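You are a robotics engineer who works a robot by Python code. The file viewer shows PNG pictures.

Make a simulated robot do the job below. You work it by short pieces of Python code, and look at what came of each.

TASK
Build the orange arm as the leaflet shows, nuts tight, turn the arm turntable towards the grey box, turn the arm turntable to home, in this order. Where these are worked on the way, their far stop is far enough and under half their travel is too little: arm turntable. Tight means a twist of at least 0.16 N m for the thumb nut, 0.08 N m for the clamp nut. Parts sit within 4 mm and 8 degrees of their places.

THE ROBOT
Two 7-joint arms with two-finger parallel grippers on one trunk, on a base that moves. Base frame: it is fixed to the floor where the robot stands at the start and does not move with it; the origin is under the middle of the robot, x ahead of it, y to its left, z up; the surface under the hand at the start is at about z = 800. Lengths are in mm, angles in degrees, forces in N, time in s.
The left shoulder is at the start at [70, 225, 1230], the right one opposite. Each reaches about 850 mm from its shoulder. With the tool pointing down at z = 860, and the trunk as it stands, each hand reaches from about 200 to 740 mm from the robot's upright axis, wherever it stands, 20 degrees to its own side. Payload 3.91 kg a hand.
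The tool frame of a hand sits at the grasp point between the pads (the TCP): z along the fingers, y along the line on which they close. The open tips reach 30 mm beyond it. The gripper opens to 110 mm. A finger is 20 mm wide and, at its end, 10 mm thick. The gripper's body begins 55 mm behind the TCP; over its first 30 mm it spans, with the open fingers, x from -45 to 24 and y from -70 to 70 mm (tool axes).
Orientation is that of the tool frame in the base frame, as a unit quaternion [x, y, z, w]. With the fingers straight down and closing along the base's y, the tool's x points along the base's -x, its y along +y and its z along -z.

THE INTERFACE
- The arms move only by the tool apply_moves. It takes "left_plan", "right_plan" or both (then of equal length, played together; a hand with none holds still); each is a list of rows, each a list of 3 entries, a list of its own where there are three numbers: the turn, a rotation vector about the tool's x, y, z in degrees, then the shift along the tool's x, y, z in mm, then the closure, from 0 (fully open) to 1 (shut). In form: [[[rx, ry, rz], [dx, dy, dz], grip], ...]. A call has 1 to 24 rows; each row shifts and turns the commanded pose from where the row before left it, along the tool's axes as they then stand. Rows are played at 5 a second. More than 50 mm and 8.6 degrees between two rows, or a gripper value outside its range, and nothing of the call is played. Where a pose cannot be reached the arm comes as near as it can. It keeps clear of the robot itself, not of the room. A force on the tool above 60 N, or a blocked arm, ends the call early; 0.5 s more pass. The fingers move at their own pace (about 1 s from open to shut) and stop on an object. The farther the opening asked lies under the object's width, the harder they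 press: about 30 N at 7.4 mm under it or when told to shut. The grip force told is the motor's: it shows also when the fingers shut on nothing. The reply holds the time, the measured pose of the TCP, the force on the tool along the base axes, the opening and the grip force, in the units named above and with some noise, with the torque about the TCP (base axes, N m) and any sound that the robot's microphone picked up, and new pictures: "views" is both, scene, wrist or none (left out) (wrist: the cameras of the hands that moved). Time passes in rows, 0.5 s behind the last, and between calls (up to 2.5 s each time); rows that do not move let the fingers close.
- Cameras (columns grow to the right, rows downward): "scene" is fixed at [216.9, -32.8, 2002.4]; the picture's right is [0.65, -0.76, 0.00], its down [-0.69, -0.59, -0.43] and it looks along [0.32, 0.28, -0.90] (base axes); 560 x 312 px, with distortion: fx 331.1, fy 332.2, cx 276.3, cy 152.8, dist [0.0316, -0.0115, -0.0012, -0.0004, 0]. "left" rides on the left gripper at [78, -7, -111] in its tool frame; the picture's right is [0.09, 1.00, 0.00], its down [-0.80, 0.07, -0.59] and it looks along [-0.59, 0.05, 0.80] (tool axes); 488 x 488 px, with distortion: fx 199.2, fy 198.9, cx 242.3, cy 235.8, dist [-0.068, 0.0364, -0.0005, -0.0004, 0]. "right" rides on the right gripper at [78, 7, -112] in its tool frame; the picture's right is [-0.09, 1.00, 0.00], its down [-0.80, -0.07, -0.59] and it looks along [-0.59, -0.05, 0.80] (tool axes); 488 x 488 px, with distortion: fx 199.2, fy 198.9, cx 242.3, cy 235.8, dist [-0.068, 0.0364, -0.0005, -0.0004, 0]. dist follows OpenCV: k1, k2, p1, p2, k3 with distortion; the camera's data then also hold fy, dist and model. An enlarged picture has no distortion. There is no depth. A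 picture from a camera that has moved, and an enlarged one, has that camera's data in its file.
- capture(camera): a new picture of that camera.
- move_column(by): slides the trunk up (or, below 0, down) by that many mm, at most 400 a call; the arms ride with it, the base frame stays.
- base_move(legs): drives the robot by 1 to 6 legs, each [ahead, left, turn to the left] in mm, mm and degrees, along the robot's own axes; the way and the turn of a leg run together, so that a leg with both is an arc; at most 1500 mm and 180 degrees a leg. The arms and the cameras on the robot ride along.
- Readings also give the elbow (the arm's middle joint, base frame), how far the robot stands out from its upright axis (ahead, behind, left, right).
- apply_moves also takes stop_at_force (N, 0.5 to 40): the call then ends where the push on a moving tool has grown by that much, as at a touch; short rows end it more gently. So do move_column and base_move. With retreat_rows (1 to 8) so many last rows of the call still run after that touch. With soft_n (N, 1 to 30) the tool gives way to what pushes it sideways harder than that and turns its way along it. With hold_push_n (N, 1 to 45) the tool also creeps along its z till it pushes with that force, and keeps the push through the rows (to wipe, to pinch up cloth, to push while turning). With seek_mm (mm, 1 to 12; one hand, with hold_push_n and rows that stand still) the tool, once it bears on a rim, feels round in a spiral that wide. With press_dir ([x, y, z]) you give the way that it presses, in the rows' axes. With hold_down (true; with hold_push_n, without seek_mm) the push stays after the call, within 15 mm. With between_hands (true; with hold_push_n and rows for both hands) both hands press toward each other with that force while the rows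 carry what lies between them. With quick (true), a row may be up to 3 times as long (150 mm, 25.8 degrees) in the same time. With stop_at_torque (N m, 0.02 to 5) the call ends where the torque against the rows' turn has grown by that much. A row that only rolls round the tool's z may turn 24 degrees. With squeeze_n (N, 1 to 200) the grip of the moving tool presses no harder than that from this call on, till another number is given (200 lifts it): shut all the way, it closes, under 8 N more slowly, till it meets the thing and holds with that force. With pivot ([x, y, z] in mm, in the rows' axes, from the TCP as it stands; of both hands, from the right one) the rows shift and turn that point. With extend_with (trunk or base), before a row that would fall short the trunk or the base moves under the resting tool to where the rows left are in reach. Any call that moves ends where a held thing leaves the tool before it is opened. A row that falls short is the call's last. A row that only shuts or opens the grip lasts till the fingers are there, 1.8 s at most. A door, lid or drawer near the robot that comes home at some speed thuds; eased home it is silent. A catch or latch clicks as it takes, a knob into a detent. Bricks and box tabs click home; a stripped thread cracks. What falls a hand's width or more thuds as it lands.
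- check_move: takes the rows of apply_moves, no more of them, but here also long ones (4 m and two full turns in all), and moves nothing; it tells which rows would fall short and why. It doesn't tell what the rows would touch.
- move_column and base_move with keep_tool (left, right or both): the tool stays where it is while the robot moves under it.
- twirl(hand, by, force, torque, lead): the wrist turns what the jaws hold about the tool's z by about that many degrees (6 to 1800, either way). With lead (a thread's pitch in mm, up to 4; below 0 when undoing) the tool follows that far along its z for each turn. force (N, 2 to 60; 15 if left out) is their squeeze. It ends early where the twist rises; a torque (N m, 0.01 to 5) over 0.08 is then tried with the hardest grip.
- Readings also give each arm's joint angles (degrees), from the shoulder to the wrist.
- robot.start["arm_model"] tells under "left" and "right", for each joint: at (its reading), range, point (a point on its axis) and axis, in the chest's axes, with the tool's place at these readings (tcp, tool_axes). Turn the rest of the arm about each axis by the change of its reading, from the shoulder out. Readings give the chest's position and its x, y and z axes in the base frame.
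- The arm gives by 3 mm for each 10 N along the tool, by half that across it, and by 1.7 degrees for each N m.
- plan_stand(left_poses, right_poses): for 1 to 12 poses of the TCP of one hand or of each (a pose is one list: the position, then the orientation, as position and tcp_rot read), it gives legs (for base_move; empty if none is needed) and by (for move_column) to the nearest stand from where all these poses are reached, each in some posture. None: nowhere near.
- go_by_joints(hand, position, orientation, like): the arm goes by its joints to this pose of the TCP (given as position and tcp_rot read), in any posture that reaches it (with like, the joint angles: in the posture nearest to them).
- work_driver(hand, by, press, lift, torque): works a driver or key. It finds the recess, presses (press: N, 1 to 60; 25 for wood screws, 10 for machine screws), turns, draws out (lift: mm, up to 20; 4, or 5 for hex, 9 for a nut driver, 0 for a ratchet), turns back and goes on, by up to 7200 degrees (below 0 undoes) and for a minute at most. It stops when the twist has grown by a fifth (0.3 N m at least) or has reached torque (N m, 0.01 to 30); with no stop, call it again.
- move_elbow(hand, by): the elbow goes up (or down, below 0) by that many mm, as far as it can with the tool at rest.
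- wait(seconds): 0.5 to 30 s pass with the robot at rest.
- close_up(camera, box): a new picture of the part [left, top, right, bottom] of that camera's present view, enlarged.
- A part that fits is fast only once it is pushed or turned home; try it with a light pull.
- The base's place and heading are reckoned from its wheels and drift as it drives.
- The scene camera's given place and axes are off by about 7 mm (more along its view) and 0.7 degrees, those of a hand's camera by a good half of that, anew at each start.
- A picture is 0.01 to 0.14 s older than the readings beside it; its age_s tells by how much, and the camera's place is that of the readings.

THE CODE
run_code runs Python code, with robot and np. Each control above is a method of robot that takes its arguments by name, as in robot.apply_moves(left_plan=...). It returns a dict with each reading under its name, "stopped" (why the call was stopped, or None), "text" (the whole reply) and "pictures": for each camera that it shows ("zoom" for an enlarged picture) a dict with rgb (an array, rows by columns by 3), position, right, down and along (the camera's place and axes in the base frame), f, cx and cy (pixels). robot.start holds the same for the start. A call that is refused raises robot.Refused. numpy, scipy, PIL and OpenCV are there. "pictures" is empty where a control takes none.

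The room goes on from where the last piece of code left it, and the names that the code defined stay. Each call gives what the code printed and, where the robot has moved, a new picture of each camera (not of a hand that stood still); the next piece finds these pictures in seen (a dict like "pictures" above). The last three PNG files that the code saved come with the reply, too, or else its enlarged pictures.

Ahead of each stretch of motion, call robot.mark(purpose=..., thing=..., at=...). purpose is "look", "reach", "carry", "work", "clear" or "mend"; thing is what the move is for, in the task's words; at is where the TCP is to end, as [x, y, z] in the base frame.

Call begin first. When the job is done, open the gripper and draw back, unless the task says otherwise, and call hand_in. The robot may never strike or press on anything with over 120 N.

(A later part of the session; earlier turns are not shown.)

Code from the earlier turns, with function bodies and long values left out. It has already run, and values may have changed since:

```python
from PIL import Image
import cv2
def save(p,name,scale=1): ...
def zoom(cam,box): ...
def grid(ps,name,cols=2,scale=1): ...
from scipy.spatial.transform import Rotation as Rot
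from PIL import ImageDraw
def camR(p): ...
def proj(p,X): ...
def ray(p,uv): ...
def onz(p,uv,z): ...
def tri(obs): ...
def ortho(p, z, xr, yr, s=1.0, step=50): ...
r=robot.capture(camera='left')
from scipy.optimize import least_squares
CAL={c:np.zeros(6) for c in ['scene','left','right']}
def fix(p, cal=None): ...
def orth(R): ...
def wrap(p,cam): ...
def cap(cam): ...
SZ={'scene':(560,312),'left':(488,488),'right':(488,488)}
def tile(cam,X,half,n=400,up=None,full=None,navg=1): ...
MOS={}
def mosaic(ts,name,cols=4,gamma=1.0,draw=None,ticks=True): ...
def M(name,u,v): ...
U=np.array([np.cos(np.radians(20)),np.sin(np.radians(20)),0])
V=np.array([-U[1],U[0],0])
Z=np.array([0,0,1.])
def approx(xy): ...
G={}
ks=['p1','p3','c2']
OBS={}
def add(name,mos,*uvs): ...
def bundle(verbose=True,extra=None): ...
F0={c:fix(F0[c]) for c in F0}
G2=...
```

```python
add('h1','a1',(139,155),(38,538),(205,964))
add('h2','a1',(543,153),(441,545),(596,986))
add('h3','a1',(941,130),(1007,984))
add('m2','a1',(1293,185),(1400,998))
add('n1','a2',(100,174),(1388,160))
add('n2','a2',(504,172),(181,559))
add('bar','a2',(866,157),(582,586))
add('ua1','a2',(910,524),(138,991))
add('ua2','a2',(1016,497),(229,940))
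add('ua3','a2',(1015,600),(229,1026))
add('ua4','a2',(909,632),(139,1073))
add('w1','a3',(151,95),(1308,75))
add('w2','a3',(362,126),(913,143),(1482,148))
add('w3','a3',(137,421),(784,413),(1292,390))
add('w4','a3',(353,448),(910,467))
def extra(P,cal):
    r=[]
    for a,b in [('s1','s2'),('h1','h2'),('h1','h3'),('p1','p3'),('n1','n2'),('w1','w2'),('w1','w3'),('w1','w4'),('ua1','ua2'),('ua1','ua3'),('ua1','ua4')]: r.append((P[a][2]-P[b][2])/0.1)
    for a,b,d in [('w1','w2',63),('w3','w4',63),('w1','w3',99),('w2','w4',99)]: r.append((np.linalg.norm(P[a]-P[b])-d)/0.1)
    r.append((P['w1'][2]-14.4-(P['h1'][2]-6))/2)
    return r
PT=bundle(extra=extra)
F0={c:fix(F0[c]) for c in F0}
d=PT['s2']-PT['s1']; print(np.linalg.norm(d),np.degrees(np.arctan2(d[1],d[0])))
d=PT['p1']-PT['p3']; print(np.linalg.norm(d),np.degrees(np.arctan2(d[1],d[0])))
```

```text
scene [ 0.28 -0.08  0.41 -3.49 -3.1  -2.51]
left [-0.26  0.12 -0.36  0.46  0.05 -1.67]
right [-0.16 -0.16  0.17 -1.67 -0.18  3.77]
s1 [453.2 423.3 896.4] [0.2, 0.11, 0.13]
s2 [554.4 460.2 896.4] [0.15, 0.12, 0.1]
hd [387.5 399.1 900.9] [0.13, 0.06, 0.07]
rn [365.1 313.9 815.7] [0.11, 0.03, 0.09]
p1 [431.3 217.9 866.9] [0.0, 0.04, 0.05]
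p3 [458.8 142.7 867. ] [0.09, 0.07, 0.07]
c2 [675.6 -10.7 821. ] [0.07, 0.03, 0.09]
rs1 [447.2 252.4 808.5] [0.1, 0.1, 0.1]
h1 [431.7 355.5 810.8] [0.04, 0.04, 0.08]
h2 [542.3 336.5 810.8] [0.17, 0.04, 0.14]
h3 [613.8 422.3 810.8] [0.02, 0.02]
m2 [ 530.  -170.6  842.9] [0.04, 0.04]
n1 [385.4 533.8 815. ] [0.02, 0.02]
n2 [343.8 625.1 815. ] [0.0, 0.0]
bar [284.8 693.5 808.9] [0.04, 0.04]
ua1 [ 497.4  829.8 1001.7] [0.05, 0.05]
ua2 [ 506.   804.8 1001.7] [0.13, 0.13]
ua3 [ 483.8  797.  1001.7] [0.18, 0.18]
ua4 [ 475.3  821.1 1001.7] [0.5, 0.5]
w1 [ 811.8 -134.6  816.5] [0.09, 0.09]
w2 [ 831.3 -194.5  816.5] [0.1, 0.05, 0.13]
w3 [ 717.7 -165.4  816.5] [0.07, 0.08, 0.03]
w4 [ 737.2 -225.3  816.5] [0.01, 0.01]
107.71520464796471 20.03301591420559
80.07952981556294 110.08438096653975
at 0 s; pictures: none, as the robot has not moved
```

```python
def T(u,v,z): return u*U+v*V+z*Z
def uvz(X): X=np.array(X,float); return np.stack([X@U,X@V,X@Z],-1)
for k in PT: print(k,uvz(PT[k]).round(1))
sb=onz(F0['scene'],[217,80],840); bk=onz(F0['scene'],[192,114],860)
print(uvz(sb),uvz(bk))
mosaic([tile('scene',sb,85,n=800,up=U,navg=3),tile('scene',bk,75,n=800,up=U,navg=3)],'a1',2,gamma=[1,.6])
mosaic([tile('left',[400,720,900],150,n=800,up=U),tile('left',[460,790,930],110,n=800,up=U)],'a2',2,gamma=.8)
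mosaic([tile('left',[490,50,840],80,n=800,up=U),tile('right',[490,50,840],80,n=800,up=U)],'a3',2,gamma=.9)
```

```text
s1 [570.7 242.7 896.4]
s2 [678.4 242.8 896.4]
hd [500.6 242.5 900.9]
rn [450.4 170.1 815.7]
p1 [479.9  57.2 866.9]
p3 [480.  -22.8 867. ]
c2 [ 631.2 -241.1  821. ]
rs1 [506.6  84.2 808.5]
h1 [527.3 186.4 810.8]
h2 [624.7 130.7 810.8]
h3 [721.2 186.9 810.8]
m2 [ 439.7 -341.5  842.9]
n1 [544.7 369.8 815. ]
n2 [536.9 469.8 815. ]
bar [504.9 554.3 808.9]
ua1 [ 751.2  609.6 1001.7]
ua2 [ 750.7  583.2 1001.7]
ua3 [ 727.3  583.5 1001.7]
ua4 [ 727.5  609.  1001.7]
w1 [ 716.8 -404.1  816.5]
w2 [ 714.6 -467.1  816.5]
w3 [ 617.8 -400.9  816.5]
w4 [ 615.7 -463.8  816.5]
[953.54155688 456.05720879 840.        ] [751.00522826 471.49890051 860.        ]
at 0 s; pictures: a1.png, a2.png, a3.png
```

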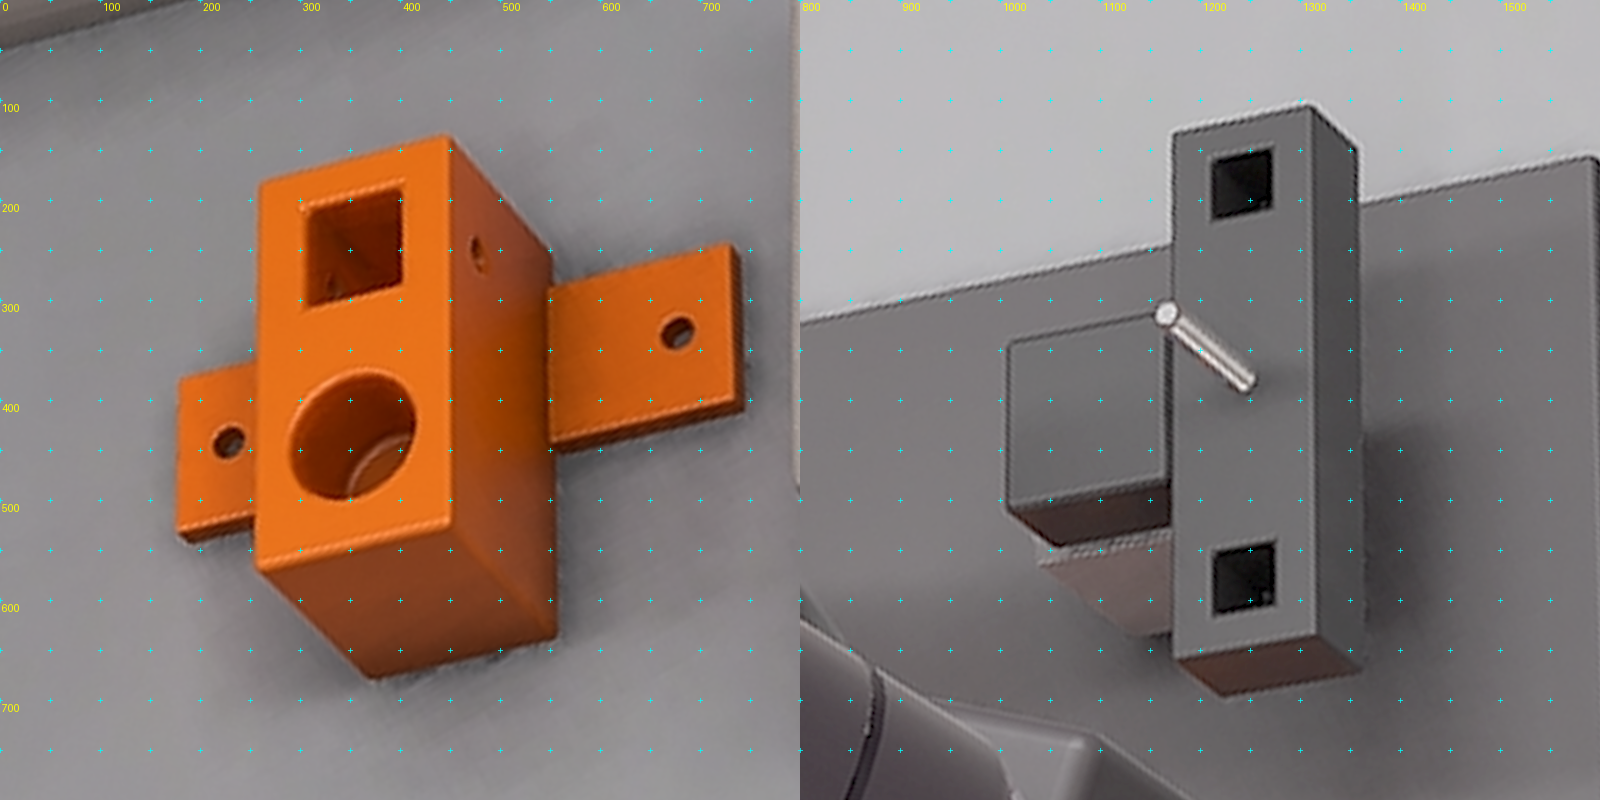

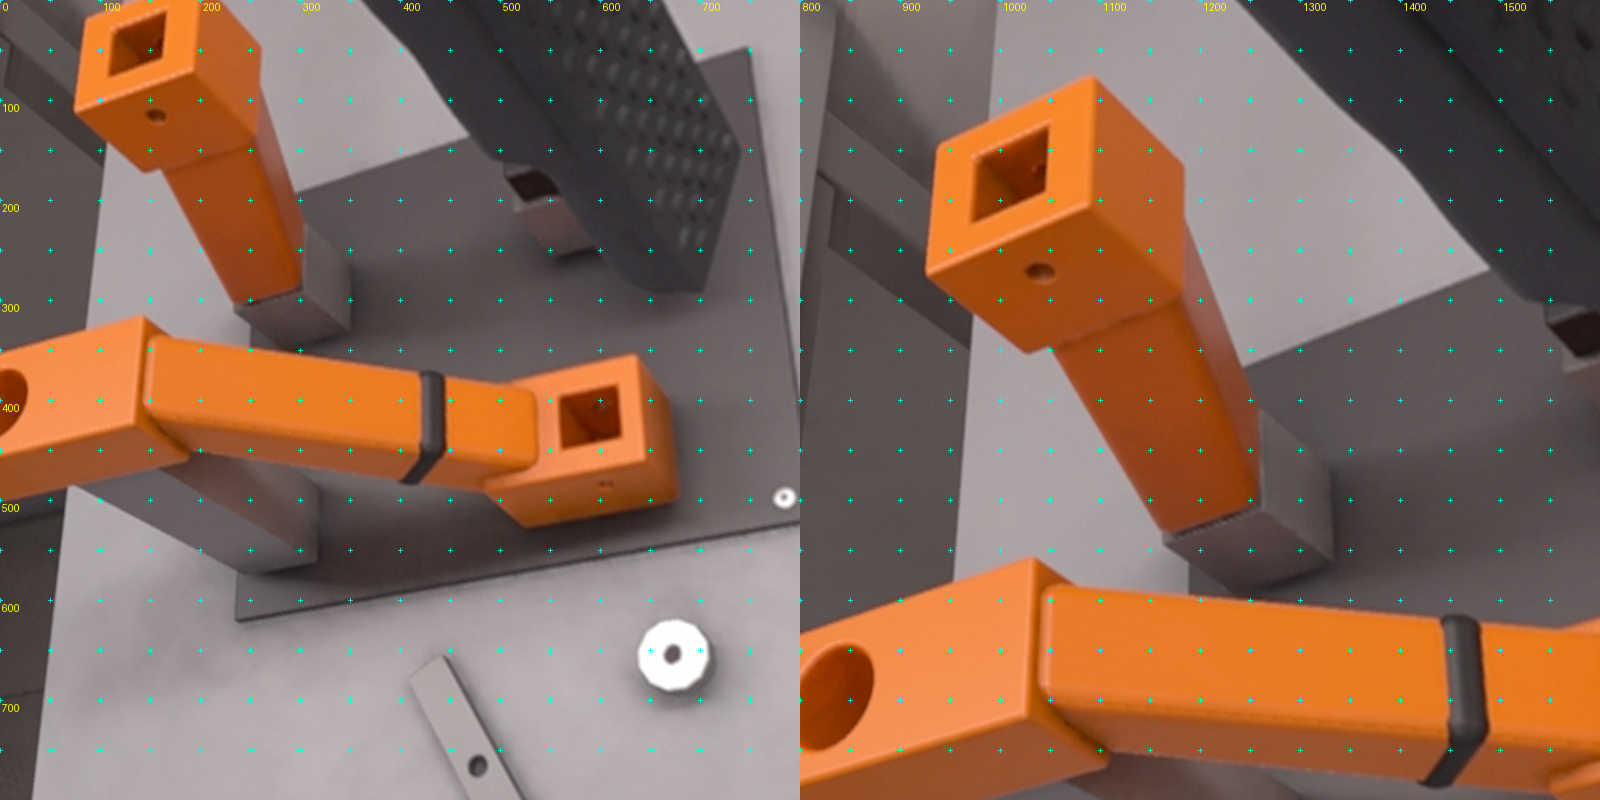

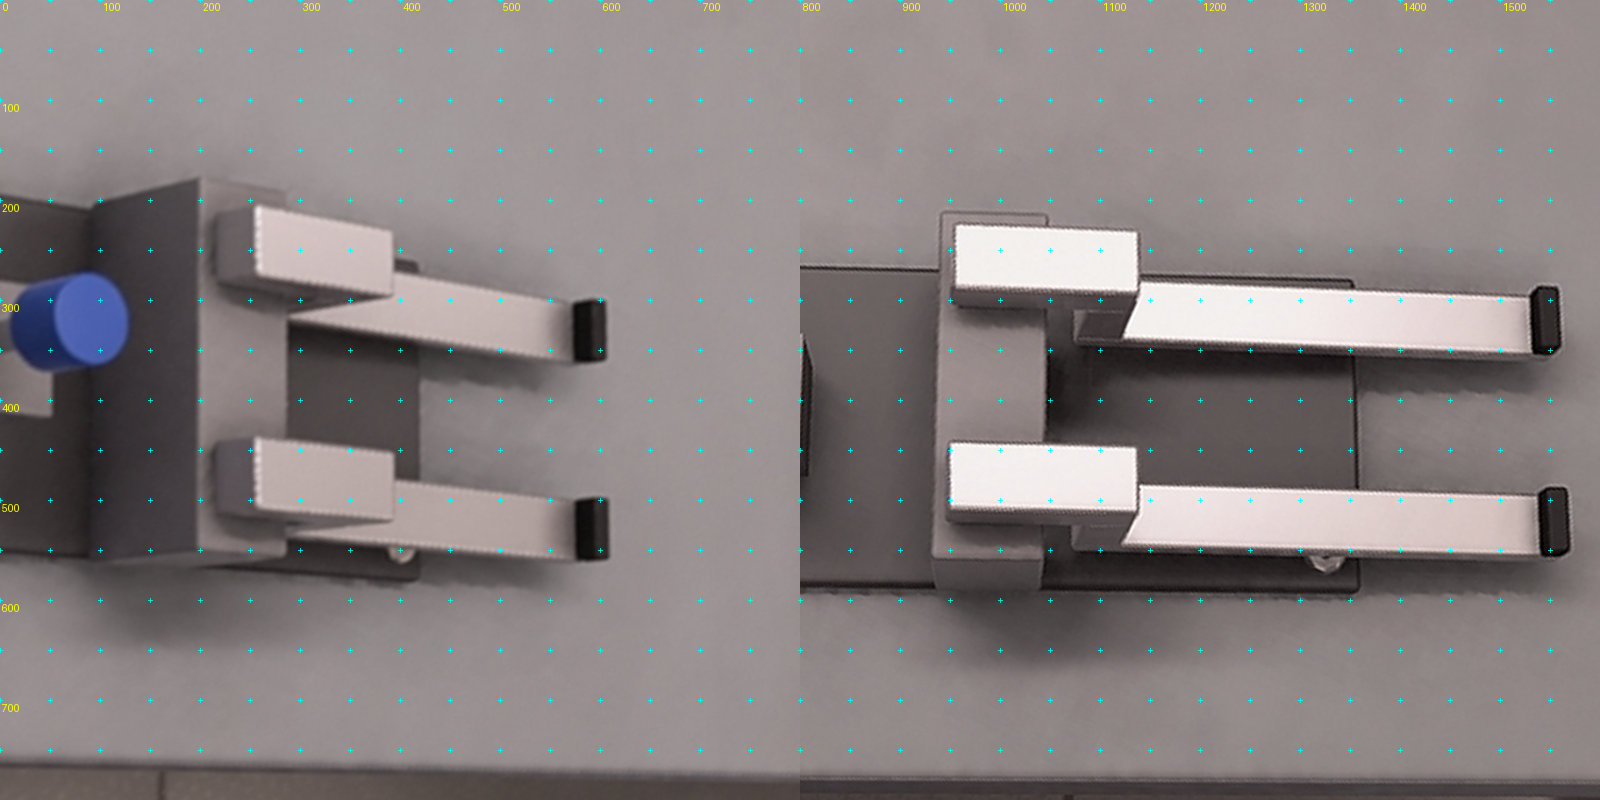

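```python
np.set_printoptions(suppress=True,precision=1,linewidth=150)
ZT=803.
def oz(m,u,v,z): return onz(*M(m,u,v),z)
def t2(m,*uv): 
    X,e=tri([M(m,*q) for q in uv]); return X
def above(m,u,v,X):
    # height of pixel straight above X
    o,d=ray(*M(m,u,v)); A=np.array([d,-Z]).T; s=np.linalg.lstsq(A,X-o,rcond=None)[0]; return X+s[1]*Z
def onpl(m,u,v,n,c):
    o,d=ray(*M(m,u,v)); return o+d*(c-o@n)/(d@n)
b1=oz('a1',372,680,ZT); b2=oz('a1',557,637,ZT); t1=above('a1',256,568,b1); t2_=above('a1',451,524,b2)
print('block bottom',uvz(b1),uvz(b2),'top',uvz(t1),uvz(t2_))
h=t1[2]
for n,q in dict(tl=(259,183),tr=(448,134),sq1=(301,207),sq2=(404,181),sq3=(403,285),sq4=(302,311),rc=(352,434),rl=(288,440),rr=(417,428)).items(): print(n,uvz(oz('a1',*q,h)))
f=above('a1',734,397,oz('a1',745,409,ZT)); print('flange',uvz(f))
for n,q in dict(hr=(677,333),hl=(229,442),f1=(731,243),f2=(550,287),f3=(180,379),f4=(177,529)).items(): print(n,uvz(oz('a1',*q,f[2])))
print('side hole',uvz(onpl('a1',478,254,V,b2@V)))
print('forks')
for a,b in [((256,205),(955,225)),((393,231),(1138,231)),((393,295),(1138,293)),((256,285),(955,289)),((256,437),(950,442)),((394,452),(1137,448)),((394,520),(1137,512)),((256,519),(949,508)),((606,300),(1559,288)),((607,360),(1560,350)),((608,498),(1567,490)),((608,560),(1568,553)),((200,178),(941,212)),((198,548),(932,556)),((419,578),(1358,591))]:
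    X,e=tri([M('a3',*a),M('a3',*b)]); print(a,uvz(X),e)
```

```text
block bottom [909.5 480.3 803. ] [909.7 436.7 803. ] top [909.5 480.3 858.2] [909.7 436.7 856.5]
tl [1004.3  480.9  858.2]
tr [1004.4  435.9  858.2]
sq1 [995.4 470.7 858.2]
sq2 [995.4 446.3 858.2]
sq3 [969.5 446.5 858.2]
sq4 [969.3 470.3 858.2]
rc [936.1 458.4 858.2]
rl [938.4 473.3 858.2]
rr [933.7 443.3 858.2]
flange [954.6 392.1 808.7]
hr [973.7 405.  808.7]
hl [973.6 512.6 808.7]
f1 [993.  391.9 808.7]
f2 [993.1 434.7 808.7]
f3 [992.9 525.1 808.7]
f4 [954.7 525.2 808.7]
side hole [983.7 436.7 841.7]
forks
(256, 205) [508.3 -71.3 853.7] [0.13, 0.13]
(393, 231) [ 508.3 -107.3  852.6] [0.04, 0.04]
(393, 295) [ 495.6 -107.4  852.5] [0.02, 0.02]
(256, 285) [494.1 -71.6 853.9] [0.9, 0.9]
(256, 437) [464.4 -71.5 853.9] [0.04, 0.04]
(394, 452) [ 464.5 -107.4  852.7] [0.24, 0.24]
(394, 520) [ 451.6 -107.5  852.7] [0.07, 0.07]
(256, 519) [450.2 -71.6 854.3] [1.16, 1.16]
(606, 300) [ 508.9 -199.3  821.9] [0.16, 0.16]
(607, 360) [ 495.2 -198.9  822.4] [0.35, 0.35]
(608, 498) [ 464.7 -199.2  822. ] [0.21, 0.21]
(608, 560) [ 451.2 -198.8  822.3] [0.08, 0.08]
(200, 178) [515.2 -68.1 840.9] [0.05, 0.05]
(198, 548) [444.5 -68.4 841. ] [0.14, 0.14]
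(419, 578) [ 445.6 -157.3  806.2] [0.3, 0.3]
at 0 s; pictures: none, as the robot has not moved
```

```python
ZP=806.
print('plate corners',uvz(oz('a2',236,620,ZP)),uvz(oz('a2',748,48,ZP)), uvz(oz('a1',1597,157,ZP)))
# upper arm stand
sb1=oz('a2',1333,561,ZP); st1=above('a2',1263,509,sb1); print('UA stand',uvz(sb1),uvz(st1), uvz(oz('a2',1164,541,st1[2])),uvz(oz('a2',1260,408,st1[2])),uvz(oz('a2',1331,472,ZP)))
zt=1001.7
for q in [(937,146),(1094,75),(1091,205),(926,273)]: print('UA top',uvz(oz('a2',*q,zt)))
c=oz('a2',1091,205,zt); print('block bottom',uvz(above('a2',1182,297,c)),'hole',uvz(onpl('a2',1040,272,U,c@U)))
print('link front face', [uvz(onpl('a2',*q,U,c@U+3)) for q in [(1057,347),(1172,305),(1255,503),(1170,532)]])
# forearm stand
sb2=oz('a2',318,561,ZP); print('FA stand',uvz(sb2),uvz(oz('a2',250,573,ZP)),uvz(oz('a2',318,487,ZP)))
uc=(sb2@U+oz('a2',318,487,ZP)@U)/2; print(uc)
for w in (20,22):
  print(w,[uvz(onpl('a2',*q,U,uc-w)) for q in [(133,426),(188,459),(644,460),(678,498),(527,527),(485,486),(606,484)]])
  print(w,[uvz(onpl('a2',*q,U,uc+w)) for q in [(143,317),(637,354)]])
# black hand
for z in (850,860,870): print(z,[uvz(oz('a1',*q,z)) for q in [(1172,133),(1311,104),(1314,634),(1174,658),(1242,183),(1244,578),(1008,344),(1008,508),(1243,381)]])
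```

```text
plate corners [582.8 675.  806. ] [809.5 412.8 806. ] [811.7 412.5 806. ]
UA stand [719.4 618.  806. ] [719.4 618.  847.3] [720.2 656.7 847.3] [757.4 618.7 847.3] [753.5 617.4 806. ]
UA top [ 762.1  623.4 1001.7]
UA top [ 759.6  568.9 1001.7]
UA top [ 715.4  568.2 1001.7]
UA top [ 717.9  623.1 1001.7]
block bottom [715.4 568.2 959. ] hole [715.4 596.  987.4]
link front face [array([718.4, 616.1, 954.7]), array([718.4, 578.4, 952.4]), array([718.4, 617.6, 852.9]), array([718.4, 649.9, 853.5])]
FA stand [603.8 632.  806. ] [604.3 668.6 806. ] [640.1 633.1 806. ]
621.9624081636084
20 [array([602. , 614.2, 962. ]), array([602. , 614.1, 929.2]), array([602. , 463.9, 847.3]), array([602. , 464.5, 805.3]), array([602. , 530.4, 804.6]), array([602. , 527.1, 852.9]), array([602. , 484.7, 832.4])]
20 [array([642. , 608.9, 968.4]), array([642. , 460.3, 856.3])]
22 [array([600. , 611.4, 965.3]), array([600. , 611.3, 932.8]), array([600. , 462.5, 851.7]), array([600. , 463.1, 810.1]), array([600. , 528.4, 809.4]), array([600. , 525.1, 857.2]), array([600. , 483.1, 836.9])]
22 [array([644. , 611.2, 965.7]), array([644. , 461.5, 852.7])]
850 [array([813. , 482.4, 850. ]), array([812.8, 452.7, 850. ]), array([703.9, 452.8, 850. ]), array([704.3, 481.8, 850. ]), array([799.2, 467.4, 850. ]), array([717.7, 467.2, 850. ]), array([775.5, 517.7, 850. ]), array([741.3, 517.3, 850. ]), array([757.9, 467.3, 850. ])]
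860 [array([807.6, 477.4, 860. ]), array([807.4, 447.9, 860. ]), array([699.5, 448. , 860. ]), array([699.9, 476.8, 860. ]), array([794. , 462.5, 860. ]), array([713.2, 462.3, 860. ]), array([770.5, 512.3, 860. ]), array([736.5, 511.9, 860. ]), array([753. , 462.4, 860. ])]
870 [array([802.3, 472.3, 870. ]), array([802. , 443.1, 870. ]), array([695.1, 443.2, 870. ]), array([695.4, 471.7, 870. ]), array([788.7, 457.6, 870. ]), array([708.7, 457.4, 870. ]), array([765.5, 507. , 870. ]), array([731.8, 506.6, 870. ]), array([748.1, 457.5, 870. ])]
at 0 s; pictures: none, as the robot has not moved
```

```python
a=zoom('scene',[90,160,270,260]); b=zoom('scene',[250,220,430,312])
grid([(255*(a['rgb']/255.)**.6),(255*(b['rgb']/255.)**.6)],'l1.png',1,2)
R0=robot.start
def pose(r,h): return np.array(r[h+'_position'],float),Rot.from_quat(r[h+'_tcp_rot']).as_matrix()
pl,Rl=pose(R0,'left'); pr,Rr=pose(R0,'right')
mosaic([tile('scene',pl+[0,-40,20],70,n=800,up=Z,navg=3),tile('right',pr+[0,55,0],45,n=800,up=Z)],'a1',2,gamma=.5)
```

```text
at 0 s; pictures: l1.png, a1.png
```

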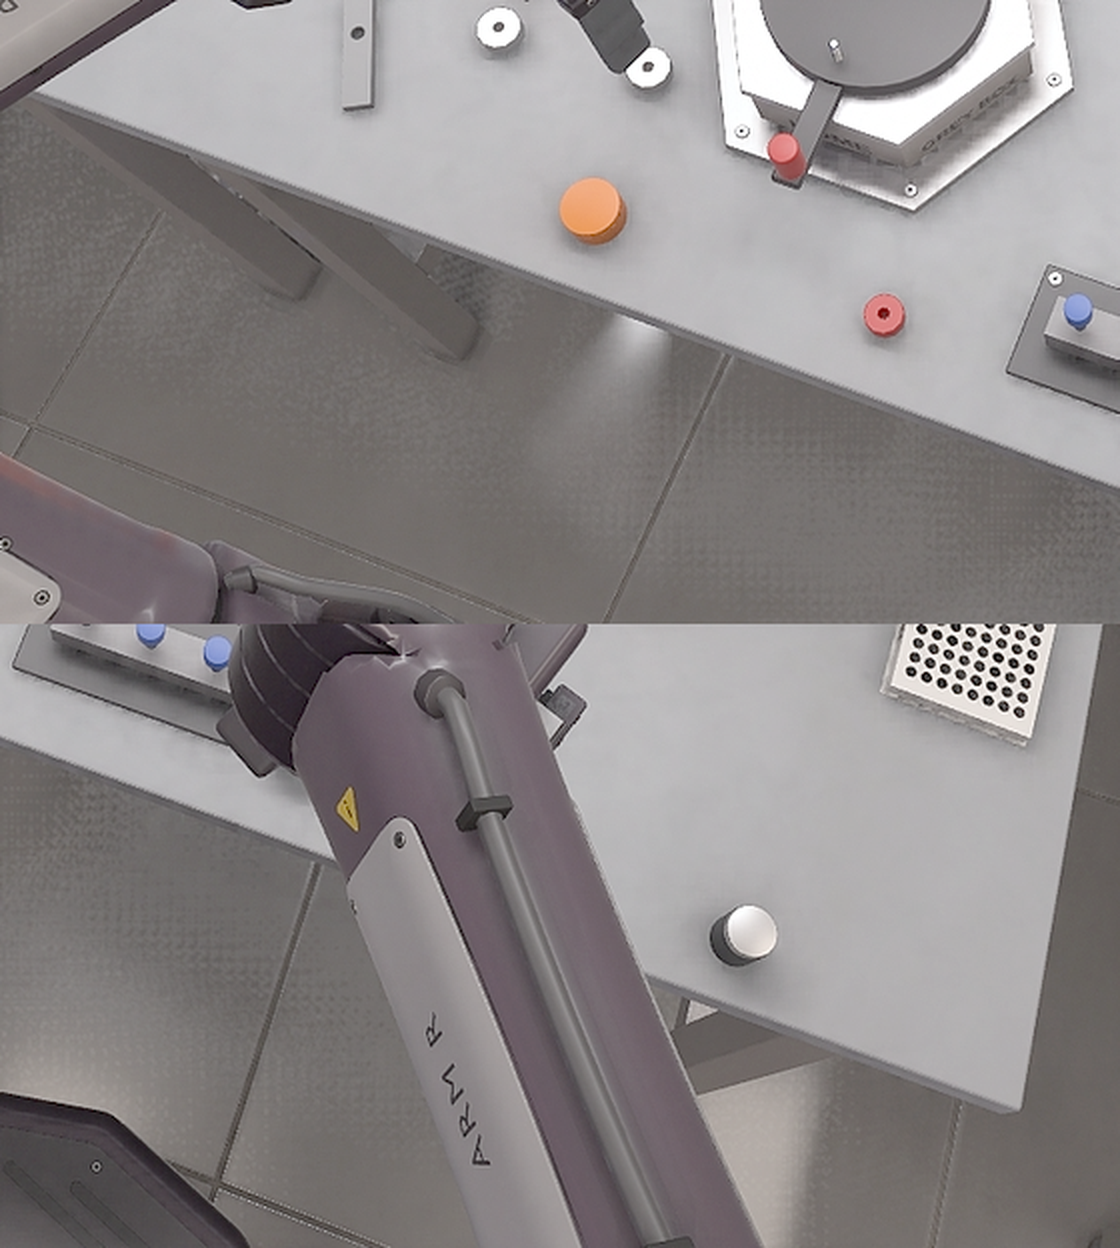

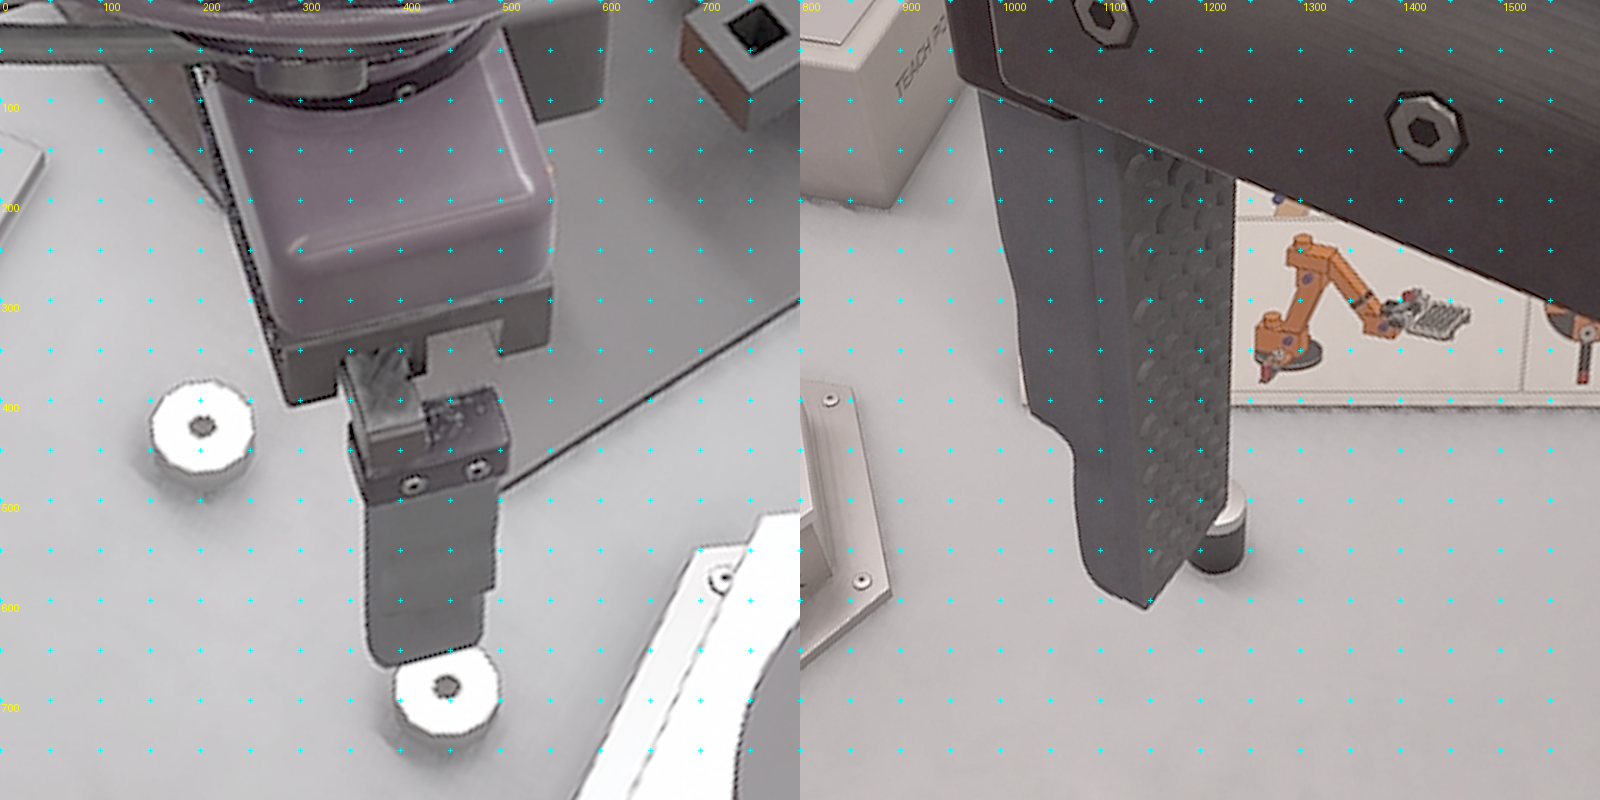

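```python
print('leg',uvz(onz(a,[455/2,358/2],0)),uvz(onz(a,[300/2,298/2],0)))
def intool(m,u,v,p,R,axis,c):
    o,d=ray(*M(m,u,v)); o=R.T@(o-p); d=R.T@d; return o+d*(c-o[axis])/d[axis]
for q in [(1145,608),(1112,592),(1083,565),(1073,455),(1060,430),(1030,412),(1016,295),(992,160),(1122,150)]: print(q,intool('a1',*q,pr,Rr,0,10))
for q in [(1226,512),(1234,180)]: print(q,intool('a1',*q,pr,Rr,0,-10),intool('a1',*q,pr,Rr,1,55))
print(intool('a1',1145,608,pr,Rr,1,55))
for q in [(385,668),(370,655),(480,640),(362,505),(500,478),(492,590),(510,440),(285,405),(550,342)]: print(q,intool('a1',*q,pl,Rl,1,-65),intool('a1',*q,pl,Rl,1,-72))
AM=robot.start['arm_model']
def fk(h,q):
    m=AM[h]; R=np.eye(3); t=np.zeros(3); pts=[]; axs=[]
    for i in range(7):
        ax=np.array(m['axis'][i]); ax=ax/np.linalg.norm(ax); p=np.array(m['point'][i])
        pts.append(R@p+t); axs.append(R@ax)
        Ri=Rot.from_rotvec(ax*np.radians(q[i]-m['at'][i])).as_matrix()
        t=R@(p-Ri@p)+t; R=R@Ri
    return R@np.array(m['tcp'])+t, R@orth(np.array(m['tool_axes']).T), np.array(pts), np.array(axs)
for h in AM:
    p,R,pts,axs=fk(h,np.zeros(7)); print(h,p,'\n',R,'\n',pts,'\n',axs.round(2))
```

```text
leg [428.9 715.5   0. ] [428.8 888.4   0. ]
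(1145, 608) [10.  57.  32.3]
(1112, 592) [10.  62.2 33. ]
(1083, 565) [10.  66.6 30.2]
(1073, 455) [10.  65.9  6.7]
(1060, 430) [10.  67.4  3.1]
(1030, 412) [10.  71.6  2.6]
(1016, 295) [ 10.   70.9 -16.5]
(992, 160) [ 10.   71.3 -33.9]
(1122, 150) [ 10.   56.3 -41.3]
(1226, 512) [-10.   57.1  35. ] [-6.5 55.  29.3]
(1234, 180) [-10.   57.1 -23.8] [ -6.5  55.  -27.2]
[12.6 55.  26.9]
(385, 668) [  9.6 -65.   31.7] [ 11.6 -72.   17.2]
(370, 655) [ 12.4 -65.   25. ] [ 14.3 -72.   10.6]
(480, 640) [ -8.2 -65.   29.9] [ -6.  -72.   15.5]
(362, 505) [ 13.6 -65.  -32.3] [ 15.5 -72.  -45.7]
(500, 478) [-10.9 -65.  -29.9] [ -8.6 -72.  -43.3]
(492, 590) [-10.2 -65.   11.3] [ -7.9 -72.   -2.8]
(510, 440) [-12.4 -65.  -42.5] [-10.1 -72.  -55.7]
(285, 405) [ 26.4 -65.  -72.9] [ 28.1 -72.  -85.5]
(550, 342) [-18.6 -65.  -72.6] [-16.2 -72.  -85.3]
left [  69.   224.4 -849.1] 
 [[-1.  0.  0.]
 [ 0.  1.  0.]
 [-0.  0. -1.]] 
 [[  66.5  152.6    0.7]
 [  66.5  222.6    0.8]
 [  66.8  222.8  -89.1]
 [  87.4  223.2 -299.1]
 [  68.2  223.8 -584.1]
 [  68.3  224.  -659.1]
 [  68.5  224.1 -714.1]] 
 [[ 0. -1. -0.]
 [ 1.  0.  0.]
 [-0. -0.  1.]
 [-0. -1. -0.]
 [ 1. -0.  0.]
 [-0. -1. -0.]
 [-0. -0.  1.]]
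right [  69.1 -225.7 -850. ] 
 [[-1. -0.  0.]
 [-0.  1.  0.]
 [-0.  0. -1.]] 
 [[  66.5 -157.4    0.1]
 [  66.5 -227.4    0. ]
 [  66.8 -227.2  -90. ]
 [  87.4 -226.7 -299.9]
 [  68.2 -226.1 -584.9]
 [  68.4 -226.  -660. ]
 [  68.7 -225.9 -715. ]] 
 [[ 0. -1. -0.]
 [-1. -0. -0.]
 [ 0.  0. -1.]
 [ 0. -1. -0.]
 [-1. -0. -0.]
 [-0. -1. -0.]
 [ 0.  0. -1.]]
at 0 s; pictures: none, as the robot has not moved
```

```python
RT=np.array([U,V,Z]).T
def ori(yaw=0,tilt=0,roll=0):
    # yaw 0: camera towards the robot (-U), jaws close along V. tilt>0: fingers swing away from the camera side
    Rd=np.diag([-1.,1,-1])
    return RT@Rot.from_euler('z',yaw,degrees=True).as_matrix()@Rot.from_euler('y',-tilt,degrees=True).as_matrix()@Rot.from_euler('x',roll,degrees=True).as_matrix()@Rd
print(uvz(ori(0,30)[:,2])*100,uvz(ori(-90,30)[:,2])*100)
LIM=np.array(AM['left']['range'],float)
def ik(h,p,R,q0,it=60,center=0.3):
    q=np.array(q0,float); mid=LIM.mean(1); half=(LIM[:,1]-LIM[:,0])/2
    for k in range(it):
        t,Rt,pts,axs=fk(h,q)
        e=np.r_[(p-t)/300,Rot.from_matrix(R@Rt.T).as_rotvec()]
        J=np.vstack([np.cross(axs,t-pts).T/300,axs.T])
        Jp=J.T@np.linalg.inv(J@J.T+1e-3*np.eye(6))
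        s=(q-mid)/half; g=-center*s**5*(k<it-12)
        dq=Jp@e+(np.eye(7)-Jp@J)@g
        dq*=min(1,0.4/max(abs(dq).max(),1e-9))
        q=np.clip(q+np.degrees(dq),LIM[:,0],LIM[:,1])
    t,Rt,pts,axs=fk(h,q)
    return q,np.linalg.norm(p-t)+3*np.degrees(Rot.from_matrix(R@Rt.T).magnitude()),pts
def tochest(st,p,R):
    u,v,hd,z=st; Rc=Rot.from_euler('z',hd,degrees=True).as_matrix()
    return Rc.T@(p-T(u,v,z)),Rc.T@R
SEEDS=[[20,40,0,90,0,0,0],[0,90,0,100,-60,30,80],[0,90,0,100,-60,30,-80],[60,20,0,60,0,-80,0]]
def best(h,st,p,R):
    p,R=tochest(st,p,R); out=[]
    for s in SEEDS:
        q,e,pts=ik(h,p,R,s,40); m=np.minimum(q-LIM[:,0],LIM[:,1]-q).min()
        out.append((m if e<2 else -e,q))
    return max(out,key=lambda a:a[0])
KEY=[('block pick','left',T(950,458,860),ori(0,30),1130),('block put','left',T(624,255,935),ori(-90,30),1230),
('nut2 pick','left',T(537,470,835),ori(0),1230),('nut far','left',T(678,243,915),ori(0),1230),
('UA pick','left',T(738,596,1000),ori(-90),1330),('UA put','left',T(624,193,1130),ori(-90),1400),
('FA pick','left',T(622,630,965),ori(-90),1330),('FA put','left',T(624,180,1160),ori(-90),1400),
('m1 pick','right',T(675,-17,860),ori(0),1230),('m1 put','right',T(624,280,970),ori(0),1230),
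('pin1 put','right',T(570,234,930),ori(0,60),1330),('pin2 put','right',T(550,193,1085),ori(0,60),1400),('pin3 put','right',T(550,26,1005),ori(0,60),1400),('pin3 putL','left',T(550,26,1005),ori(0,60),1400),
('m2 pick','right',T(440,-341,860),ori(0),1330),('m2 put','right',T(624,223,1180),ori(0),1440),('cap1 pick','left',T(445,358,835),ori(-90),1330),
('plate pick','right',T(666,-434,835),ori(0),1230),('fork pick','right',T(458,-90,870),ori(90),1330),('hand pick','left',T(750,480,880),ori(-90),1230)]
for st in [(150,130,20),(180,140,15)]:
    print(st)
    for n,h,p,R,z in KEY:
        m,q=best(h,(*st,z),p,R); print('  %-10s %6.1f'%(n,m),q.round(0))
```

```text
[ 50.   -0.  -86.6] [  0.  -50.  -86.6]
(150, 130, 20)
  block pick   19.4 [ 69.   9.   7.  21.  -5. -61.  -6.]
  block put    20.9 [ 78.  53. -87. 101. -63.  12.  49.]
  nut2 pick     9.6 [ 59.  72. -79. 107. -74. -14. 122.]
  nut far      -7.1 [  24.   -3.  -16.   91.   10. -115.    7.]
  UA pick      11.4 [  45.   18.   30.   52.  -46. -104.  -78.]
  UA put       15.0 [ 108.   19. -116.   96.  -69.   16.   76.]
  FA pick       7.3 [ 74.  68. -87.  70. -77.  -1.   2.]
  FA put       15.2 [ 113.   17. -116.   96.  -69.   21.   78.]
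  m1 pick       6.2 [  19.   -2.  -12.   89.    7. -109.    6.]
  m1 put      -23.8 [  39.  -23.  -43.   70.   26. -115.   24.]
  pin1 put     22.2 [  60.   -1. -125.   90.   37.  -91.   87.]
  pin2 put     15.4 [  64.   13. -110.  113.   -1. -100.  111.]
  pin3 put     26.2 [-18.  24. -50. 118.  53. -30.   2.]
  pin3 putL    21.0 [  62.   -0. -124.   95.   25.  -94.  100.]
  m2 pick      28.4 [-36.  82.   1. 101. -56. -13.  95.]
  m2 put      -32.3 [  33.  -18.  -39.   82.   18. -115.   27.]
  cap1 pick    18.6 [-27.  -4.  11. 115. -40. -88. -62.]
  plate pick   19.1 [ 33.  23.  34.  57. -19. -96. -21.]
  fork pick    18.4 [-26.  -5.   6. 121. -22. -95. -75.]
  hand pick    10.0 [  39.    6.   22.   64.  -37. -105.  -75.]
(180, 140, 15)
  block pick   42.3 [ 53.  19.   4.  47. -39. -68.  30.]
  block put    19.9 [ 69.  63. -77. 113. -64.   7.  53.]
  nut2 pick    11.0 [ 23.  81. -46. 117. -73. -17. 124.]
  nut far     -26.4 [  17.    0.  -14.  103.    9. -115.   11.]
  UA pick       5.2 [ 86.  59. -99.  58. -79.   5.   5.]
  UA put       14.6 [ 110.   27. -115.  107.  -69.   12.   84.]
  FA pick      21.7 [-44. 118.   0.  90. -43.  19.  25.]
  FA put       14.8 [ 115.   24. -116.  107.  -69.   18.   86.]
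  m1 pick       5.5 [  17.   -2.  -17.   92.    8. -109.    4.]
  m1 put      -43.4 [  35.  -23.  -49.   74.   25. -115.   26.]
  pin1 put     18.8 [  61.   -4. -127.   93.   27.  -92.   97.]
  pin2 put     14.0 [  63.    9. -111.  114.   -7. -101.  116.]
  pin3 put     24.7 [-20.  25. -53. 119.  51. -28.   1.]
  pin3 putL    14.5 [  60.    2. -121.   99.    9. -100.  116.]
  m2 pick      28.7 [-15.  84. -21. 102. -55. -13.  93.]
  m2 put      -39.5 [  30.  -19.  -44.   85.   17. -115.   28.]
  cap1 pick    21.3 [ 10.  64. -55. 119. -63. -43.  39.]
  plate pick   18.4 [ 33.  20.  31.  58. -20. -97. -22.]
  fork pick    19.5 [-28.  -3.   3. 122. -25. -94. -74.]
  hand pick     8.8 [  87.   52. -103.   69.  -75.    4.   23.]
at 0 s; pictures: none, as the robot has not moved
```

```python
Z0={}
for h in AM:
    p,R,pts,axs=fk(h,np.zeros(7)); Z0[h]=(p,R,pts,axs)
def skew(a): return np.array([[0,-a[2],a[1]],[a[2],0,-a[0]],[-a[1],a[0],0]])
def fkb(h,Q):
    p0,R0_,P,A=Z0[h]; N=len(Q); R=np.tile(np.eye(3),(N,1,1)); t=np.zeros((N,3)); pts=np.zeros((N,7,3)); axs=np.zeros((N,7,3)); q=np.radians(Q)
    for i in range(7):
        pts[:,i]=R@P[i]+t; axs[:,i]=R@A[i]; K=skew(A[i])
        Ri=np.eye(3)+np.sin(q[:,i])[:,None,None]*K+(1-np.cos(q[:,i]))[:,None,None]*(K@K)
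        t=np.einsum('nij,nj->ni',R,P[i]-Ri@P[i])+t; R=R@Ri
    return R@p0+t,R@R0_,pts,axs
def ikb(h,p,R,Q,it=50):
    Q=np.array(Q,float)
    for k in range(it):
        t,Rt,pts,axs=fkb(h,Q)
        e=np.c_[(p-t)/300,Rot.from_matrix(R@Rt.transpose(0,2,1)).as_rotvec()]
        J=np.concatenate([np.cross(axs,t[:,None]-pts)/300,axs],2).transpose(0,2,1)
        dq=np.einsum('nji,nj->ni',J,np.linalg.solve(J@J.transpose(0,2,1)+2e-3*np.eye(6),e[...,None])[...,0])
        dq*=np.minimum(1,0.5/np.maximum(abs(dq).max(1),1e-9))[:,None]
        Q=np.clip(Q+np.degrees(dq),LIM[:,0],LIM[:,1])
    t,Rt,pts,axs=fkb(h,Q)
    return Q,np.linalg.norm(p-t,axis=1)+3*np.degrees(Rot.from_matrix(R@Rt.transpose(0,2,1)).magnitude()),pts
rng=np.random.default_rng(0); QS=rng.uniform(LIM[:,0],LIM[:,1],(300,7))
def best(h,st,p,R):
    p,R=tochest(st,p,R); Q,e,pts=ikb(h,p,R,QS)
    m=np.minimum(Q-LIM[:,0],LIM[:,1]-Q).min(1); m=np.where(e<2,m,-e)
    up=(Q[:,0]>70)|(Q[:,1]>60); o=[]
    for s in (up,~up):
        i=np.argmax(np.where(s,m,-1e9)); o.append((m[i],Q[i]))
    return o
def test(st,keys):
    print(st)
    for n,h,p,R,z in keys:
        o=best(h,(*st,z),p,R); print('  %-10s up %5.0f'%(n,o[0][0]),o[0][1].round(0).astype(int),' down %5.0f'%o[1][0],o[1][1].round(0).astype(int))
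KEY2=KEY+[('nutfar-90','left',T(678,243,915),ori(-90),1230),('nutnear-90','left',T(571,243,915),ori(-90),1230),('m1put+90','right',T(624,280,970),ori(90),1230),('m2put+90','right',T(624,223,1180),ori(90),1400),('m1pick+90','right',T(675,-17,860),ori(90),1230)]
test((150,160,20),KEY2)
```

```text
(150, 160, 20)
  block pick up    19 [ 70   1  19  21  22 -58 -34]  down    25 [ 66   5   8  27   1 -63 -10]
  block put  up    36 [  96   47 -111  104  -48   17   60]  down    14 [ 68  47 -73 100 -70   6  49]
  nut2 pick  up    20 [  90   66 -117  111  -64   -9  132]  down     7 [  -6   -3   16  115   -3 -108  -14]
  nut far    up    16 [ 104   16 -122   82  -64   17  156]  down    -2 [  25   -7  -16   90    1 -115   16]
  UA pick    up    19 [ 96   6 126  49  65  28 121]  down    10 [  38   14   18   64   -2 -105 -111]
  UA put     up    23 [ 115   11 -124   95  -59   22   83]  down   -60 [  22  -10  -23  100    0 -115  -65]
  FA pick    up    23 [100   0 124  81  58  15  97]  down     6 [  18   11   29   87    3 -109 -123]
  FA put     up    23 [ 118    9 -122   94  -61   26   83]  down   -86 [  26  -12  -24  100    0 -115  -64]
  m1 pick    up    18 [ 101   26 -129   84  -57   13  149]  down     6 [  18   -2   -6   90    1 -109    6]
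  m1 put     up     4 [ 103  -14 -109   63  -76   21  168]  down   -16 [  33  -23  -35   78    5 -115   37]
  pin1 put   up   -26 [  79  -23 -133   84  -84  -59 -136]  down    24 [  63    6 -120   97    0  -91  119]
  pin2 put   up    16 [  72   15 -121  117   18  -99  102]  down    16 [  67   18 -113  117   -1  -99  113]
  pin3 put   up    12 [  80   20 -135  118  -71  -89 -157]  down    25 [ -7  38 -62 119  59 -36  14]
  pin3 putL  up  -460 [170 147 106 106  84 -33 -29]  down    20 [  58   -3 -115   90   -7  -93  122]
  m2 pick    up    37 [-28  91 -16  98 -47  -5  97]  down    19 [ -3  -4  51 102   0 -96 -51]
  m2 put     up     7 [ 128  -15 -140   86  -30   40 -164]  down   -40 [  28  -18  -31   88    2 -115   34]
  cap1 pick  up    28 [  71   50 -119  114  -52  -28   58]  down    30 [  68   51 -116  114  -54  -29   56]
  plate pick up    21 [  82   46 -126   27  -63   33   82]  down    29 [ 42  36  28  34 -55 -85  11]
  fork pick  up    26 [  74   62 -116  118  -57  -24   51]  down    21 [-27  -2   5 121   1 -94 -96]
  hand pick  up    20 [  96   31 -127   57  -64   22   30]  down    10 [  35    5   10   70   -4 -105  -97]
  nutfar-90  up    22 [ 106   14 -125   82  -61   19   68]  down    -2 [  25   -7  -15   90    0 -115  -73]
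  nutnear-90 up    23 [ 110   22 -124  109  -59   10   84]  down   -39 [   7   -3  -21  113    0 -115  -68]
  m1put+90   up     9 [ 103  -14 -110   63  -75   22   78]  down   -16 [  33  -23  -35   78    5 -115  -53]
  m2put+90   up    17 [ 120   -6 -121   82  -60   34   88]  down   -73 [  31  -23  -26   89   -8 -115  -49]
  m1pick+90  up    20 [ 100   27 -127   84  -58   12   58]  down     6 [  18   -2   -5   90   -2 -109  -82]
at 0 s; pictures: none, as the robot has not moved
```

```python
C=(PT['s1']+PT['s2'])/2
mosaic([tile(c,C-[0,0,30],110,n=800,up=U) for c in ['scene','right']],'a1',2,gamma=.7)
mosaic([tile('scene',T(675,-17,830),30,up=U),tile('scene',T(447,358,815),30,up=U),tile('left',T(447,358,815),30,up=U),tile('scene',T(440,-341,830),30,up=U),
 tile('scene',T(505,554,808),65,up=U),tile('left',T(505,554,808),65,up=U),tile('right',T(480,57,845),35,up=Z),tile('left',T(480,17,845),35,up=Z)],'a2',4,gamma=.8)
mosaic([tile('scene',T(900,50,900),330,n=800,up=U),tile('scene',T(930,280,860),130,n=800,up=U)],'a3',2)
```

```text
at 0 s; pictures: a1.png, a2.png, a3.png
```

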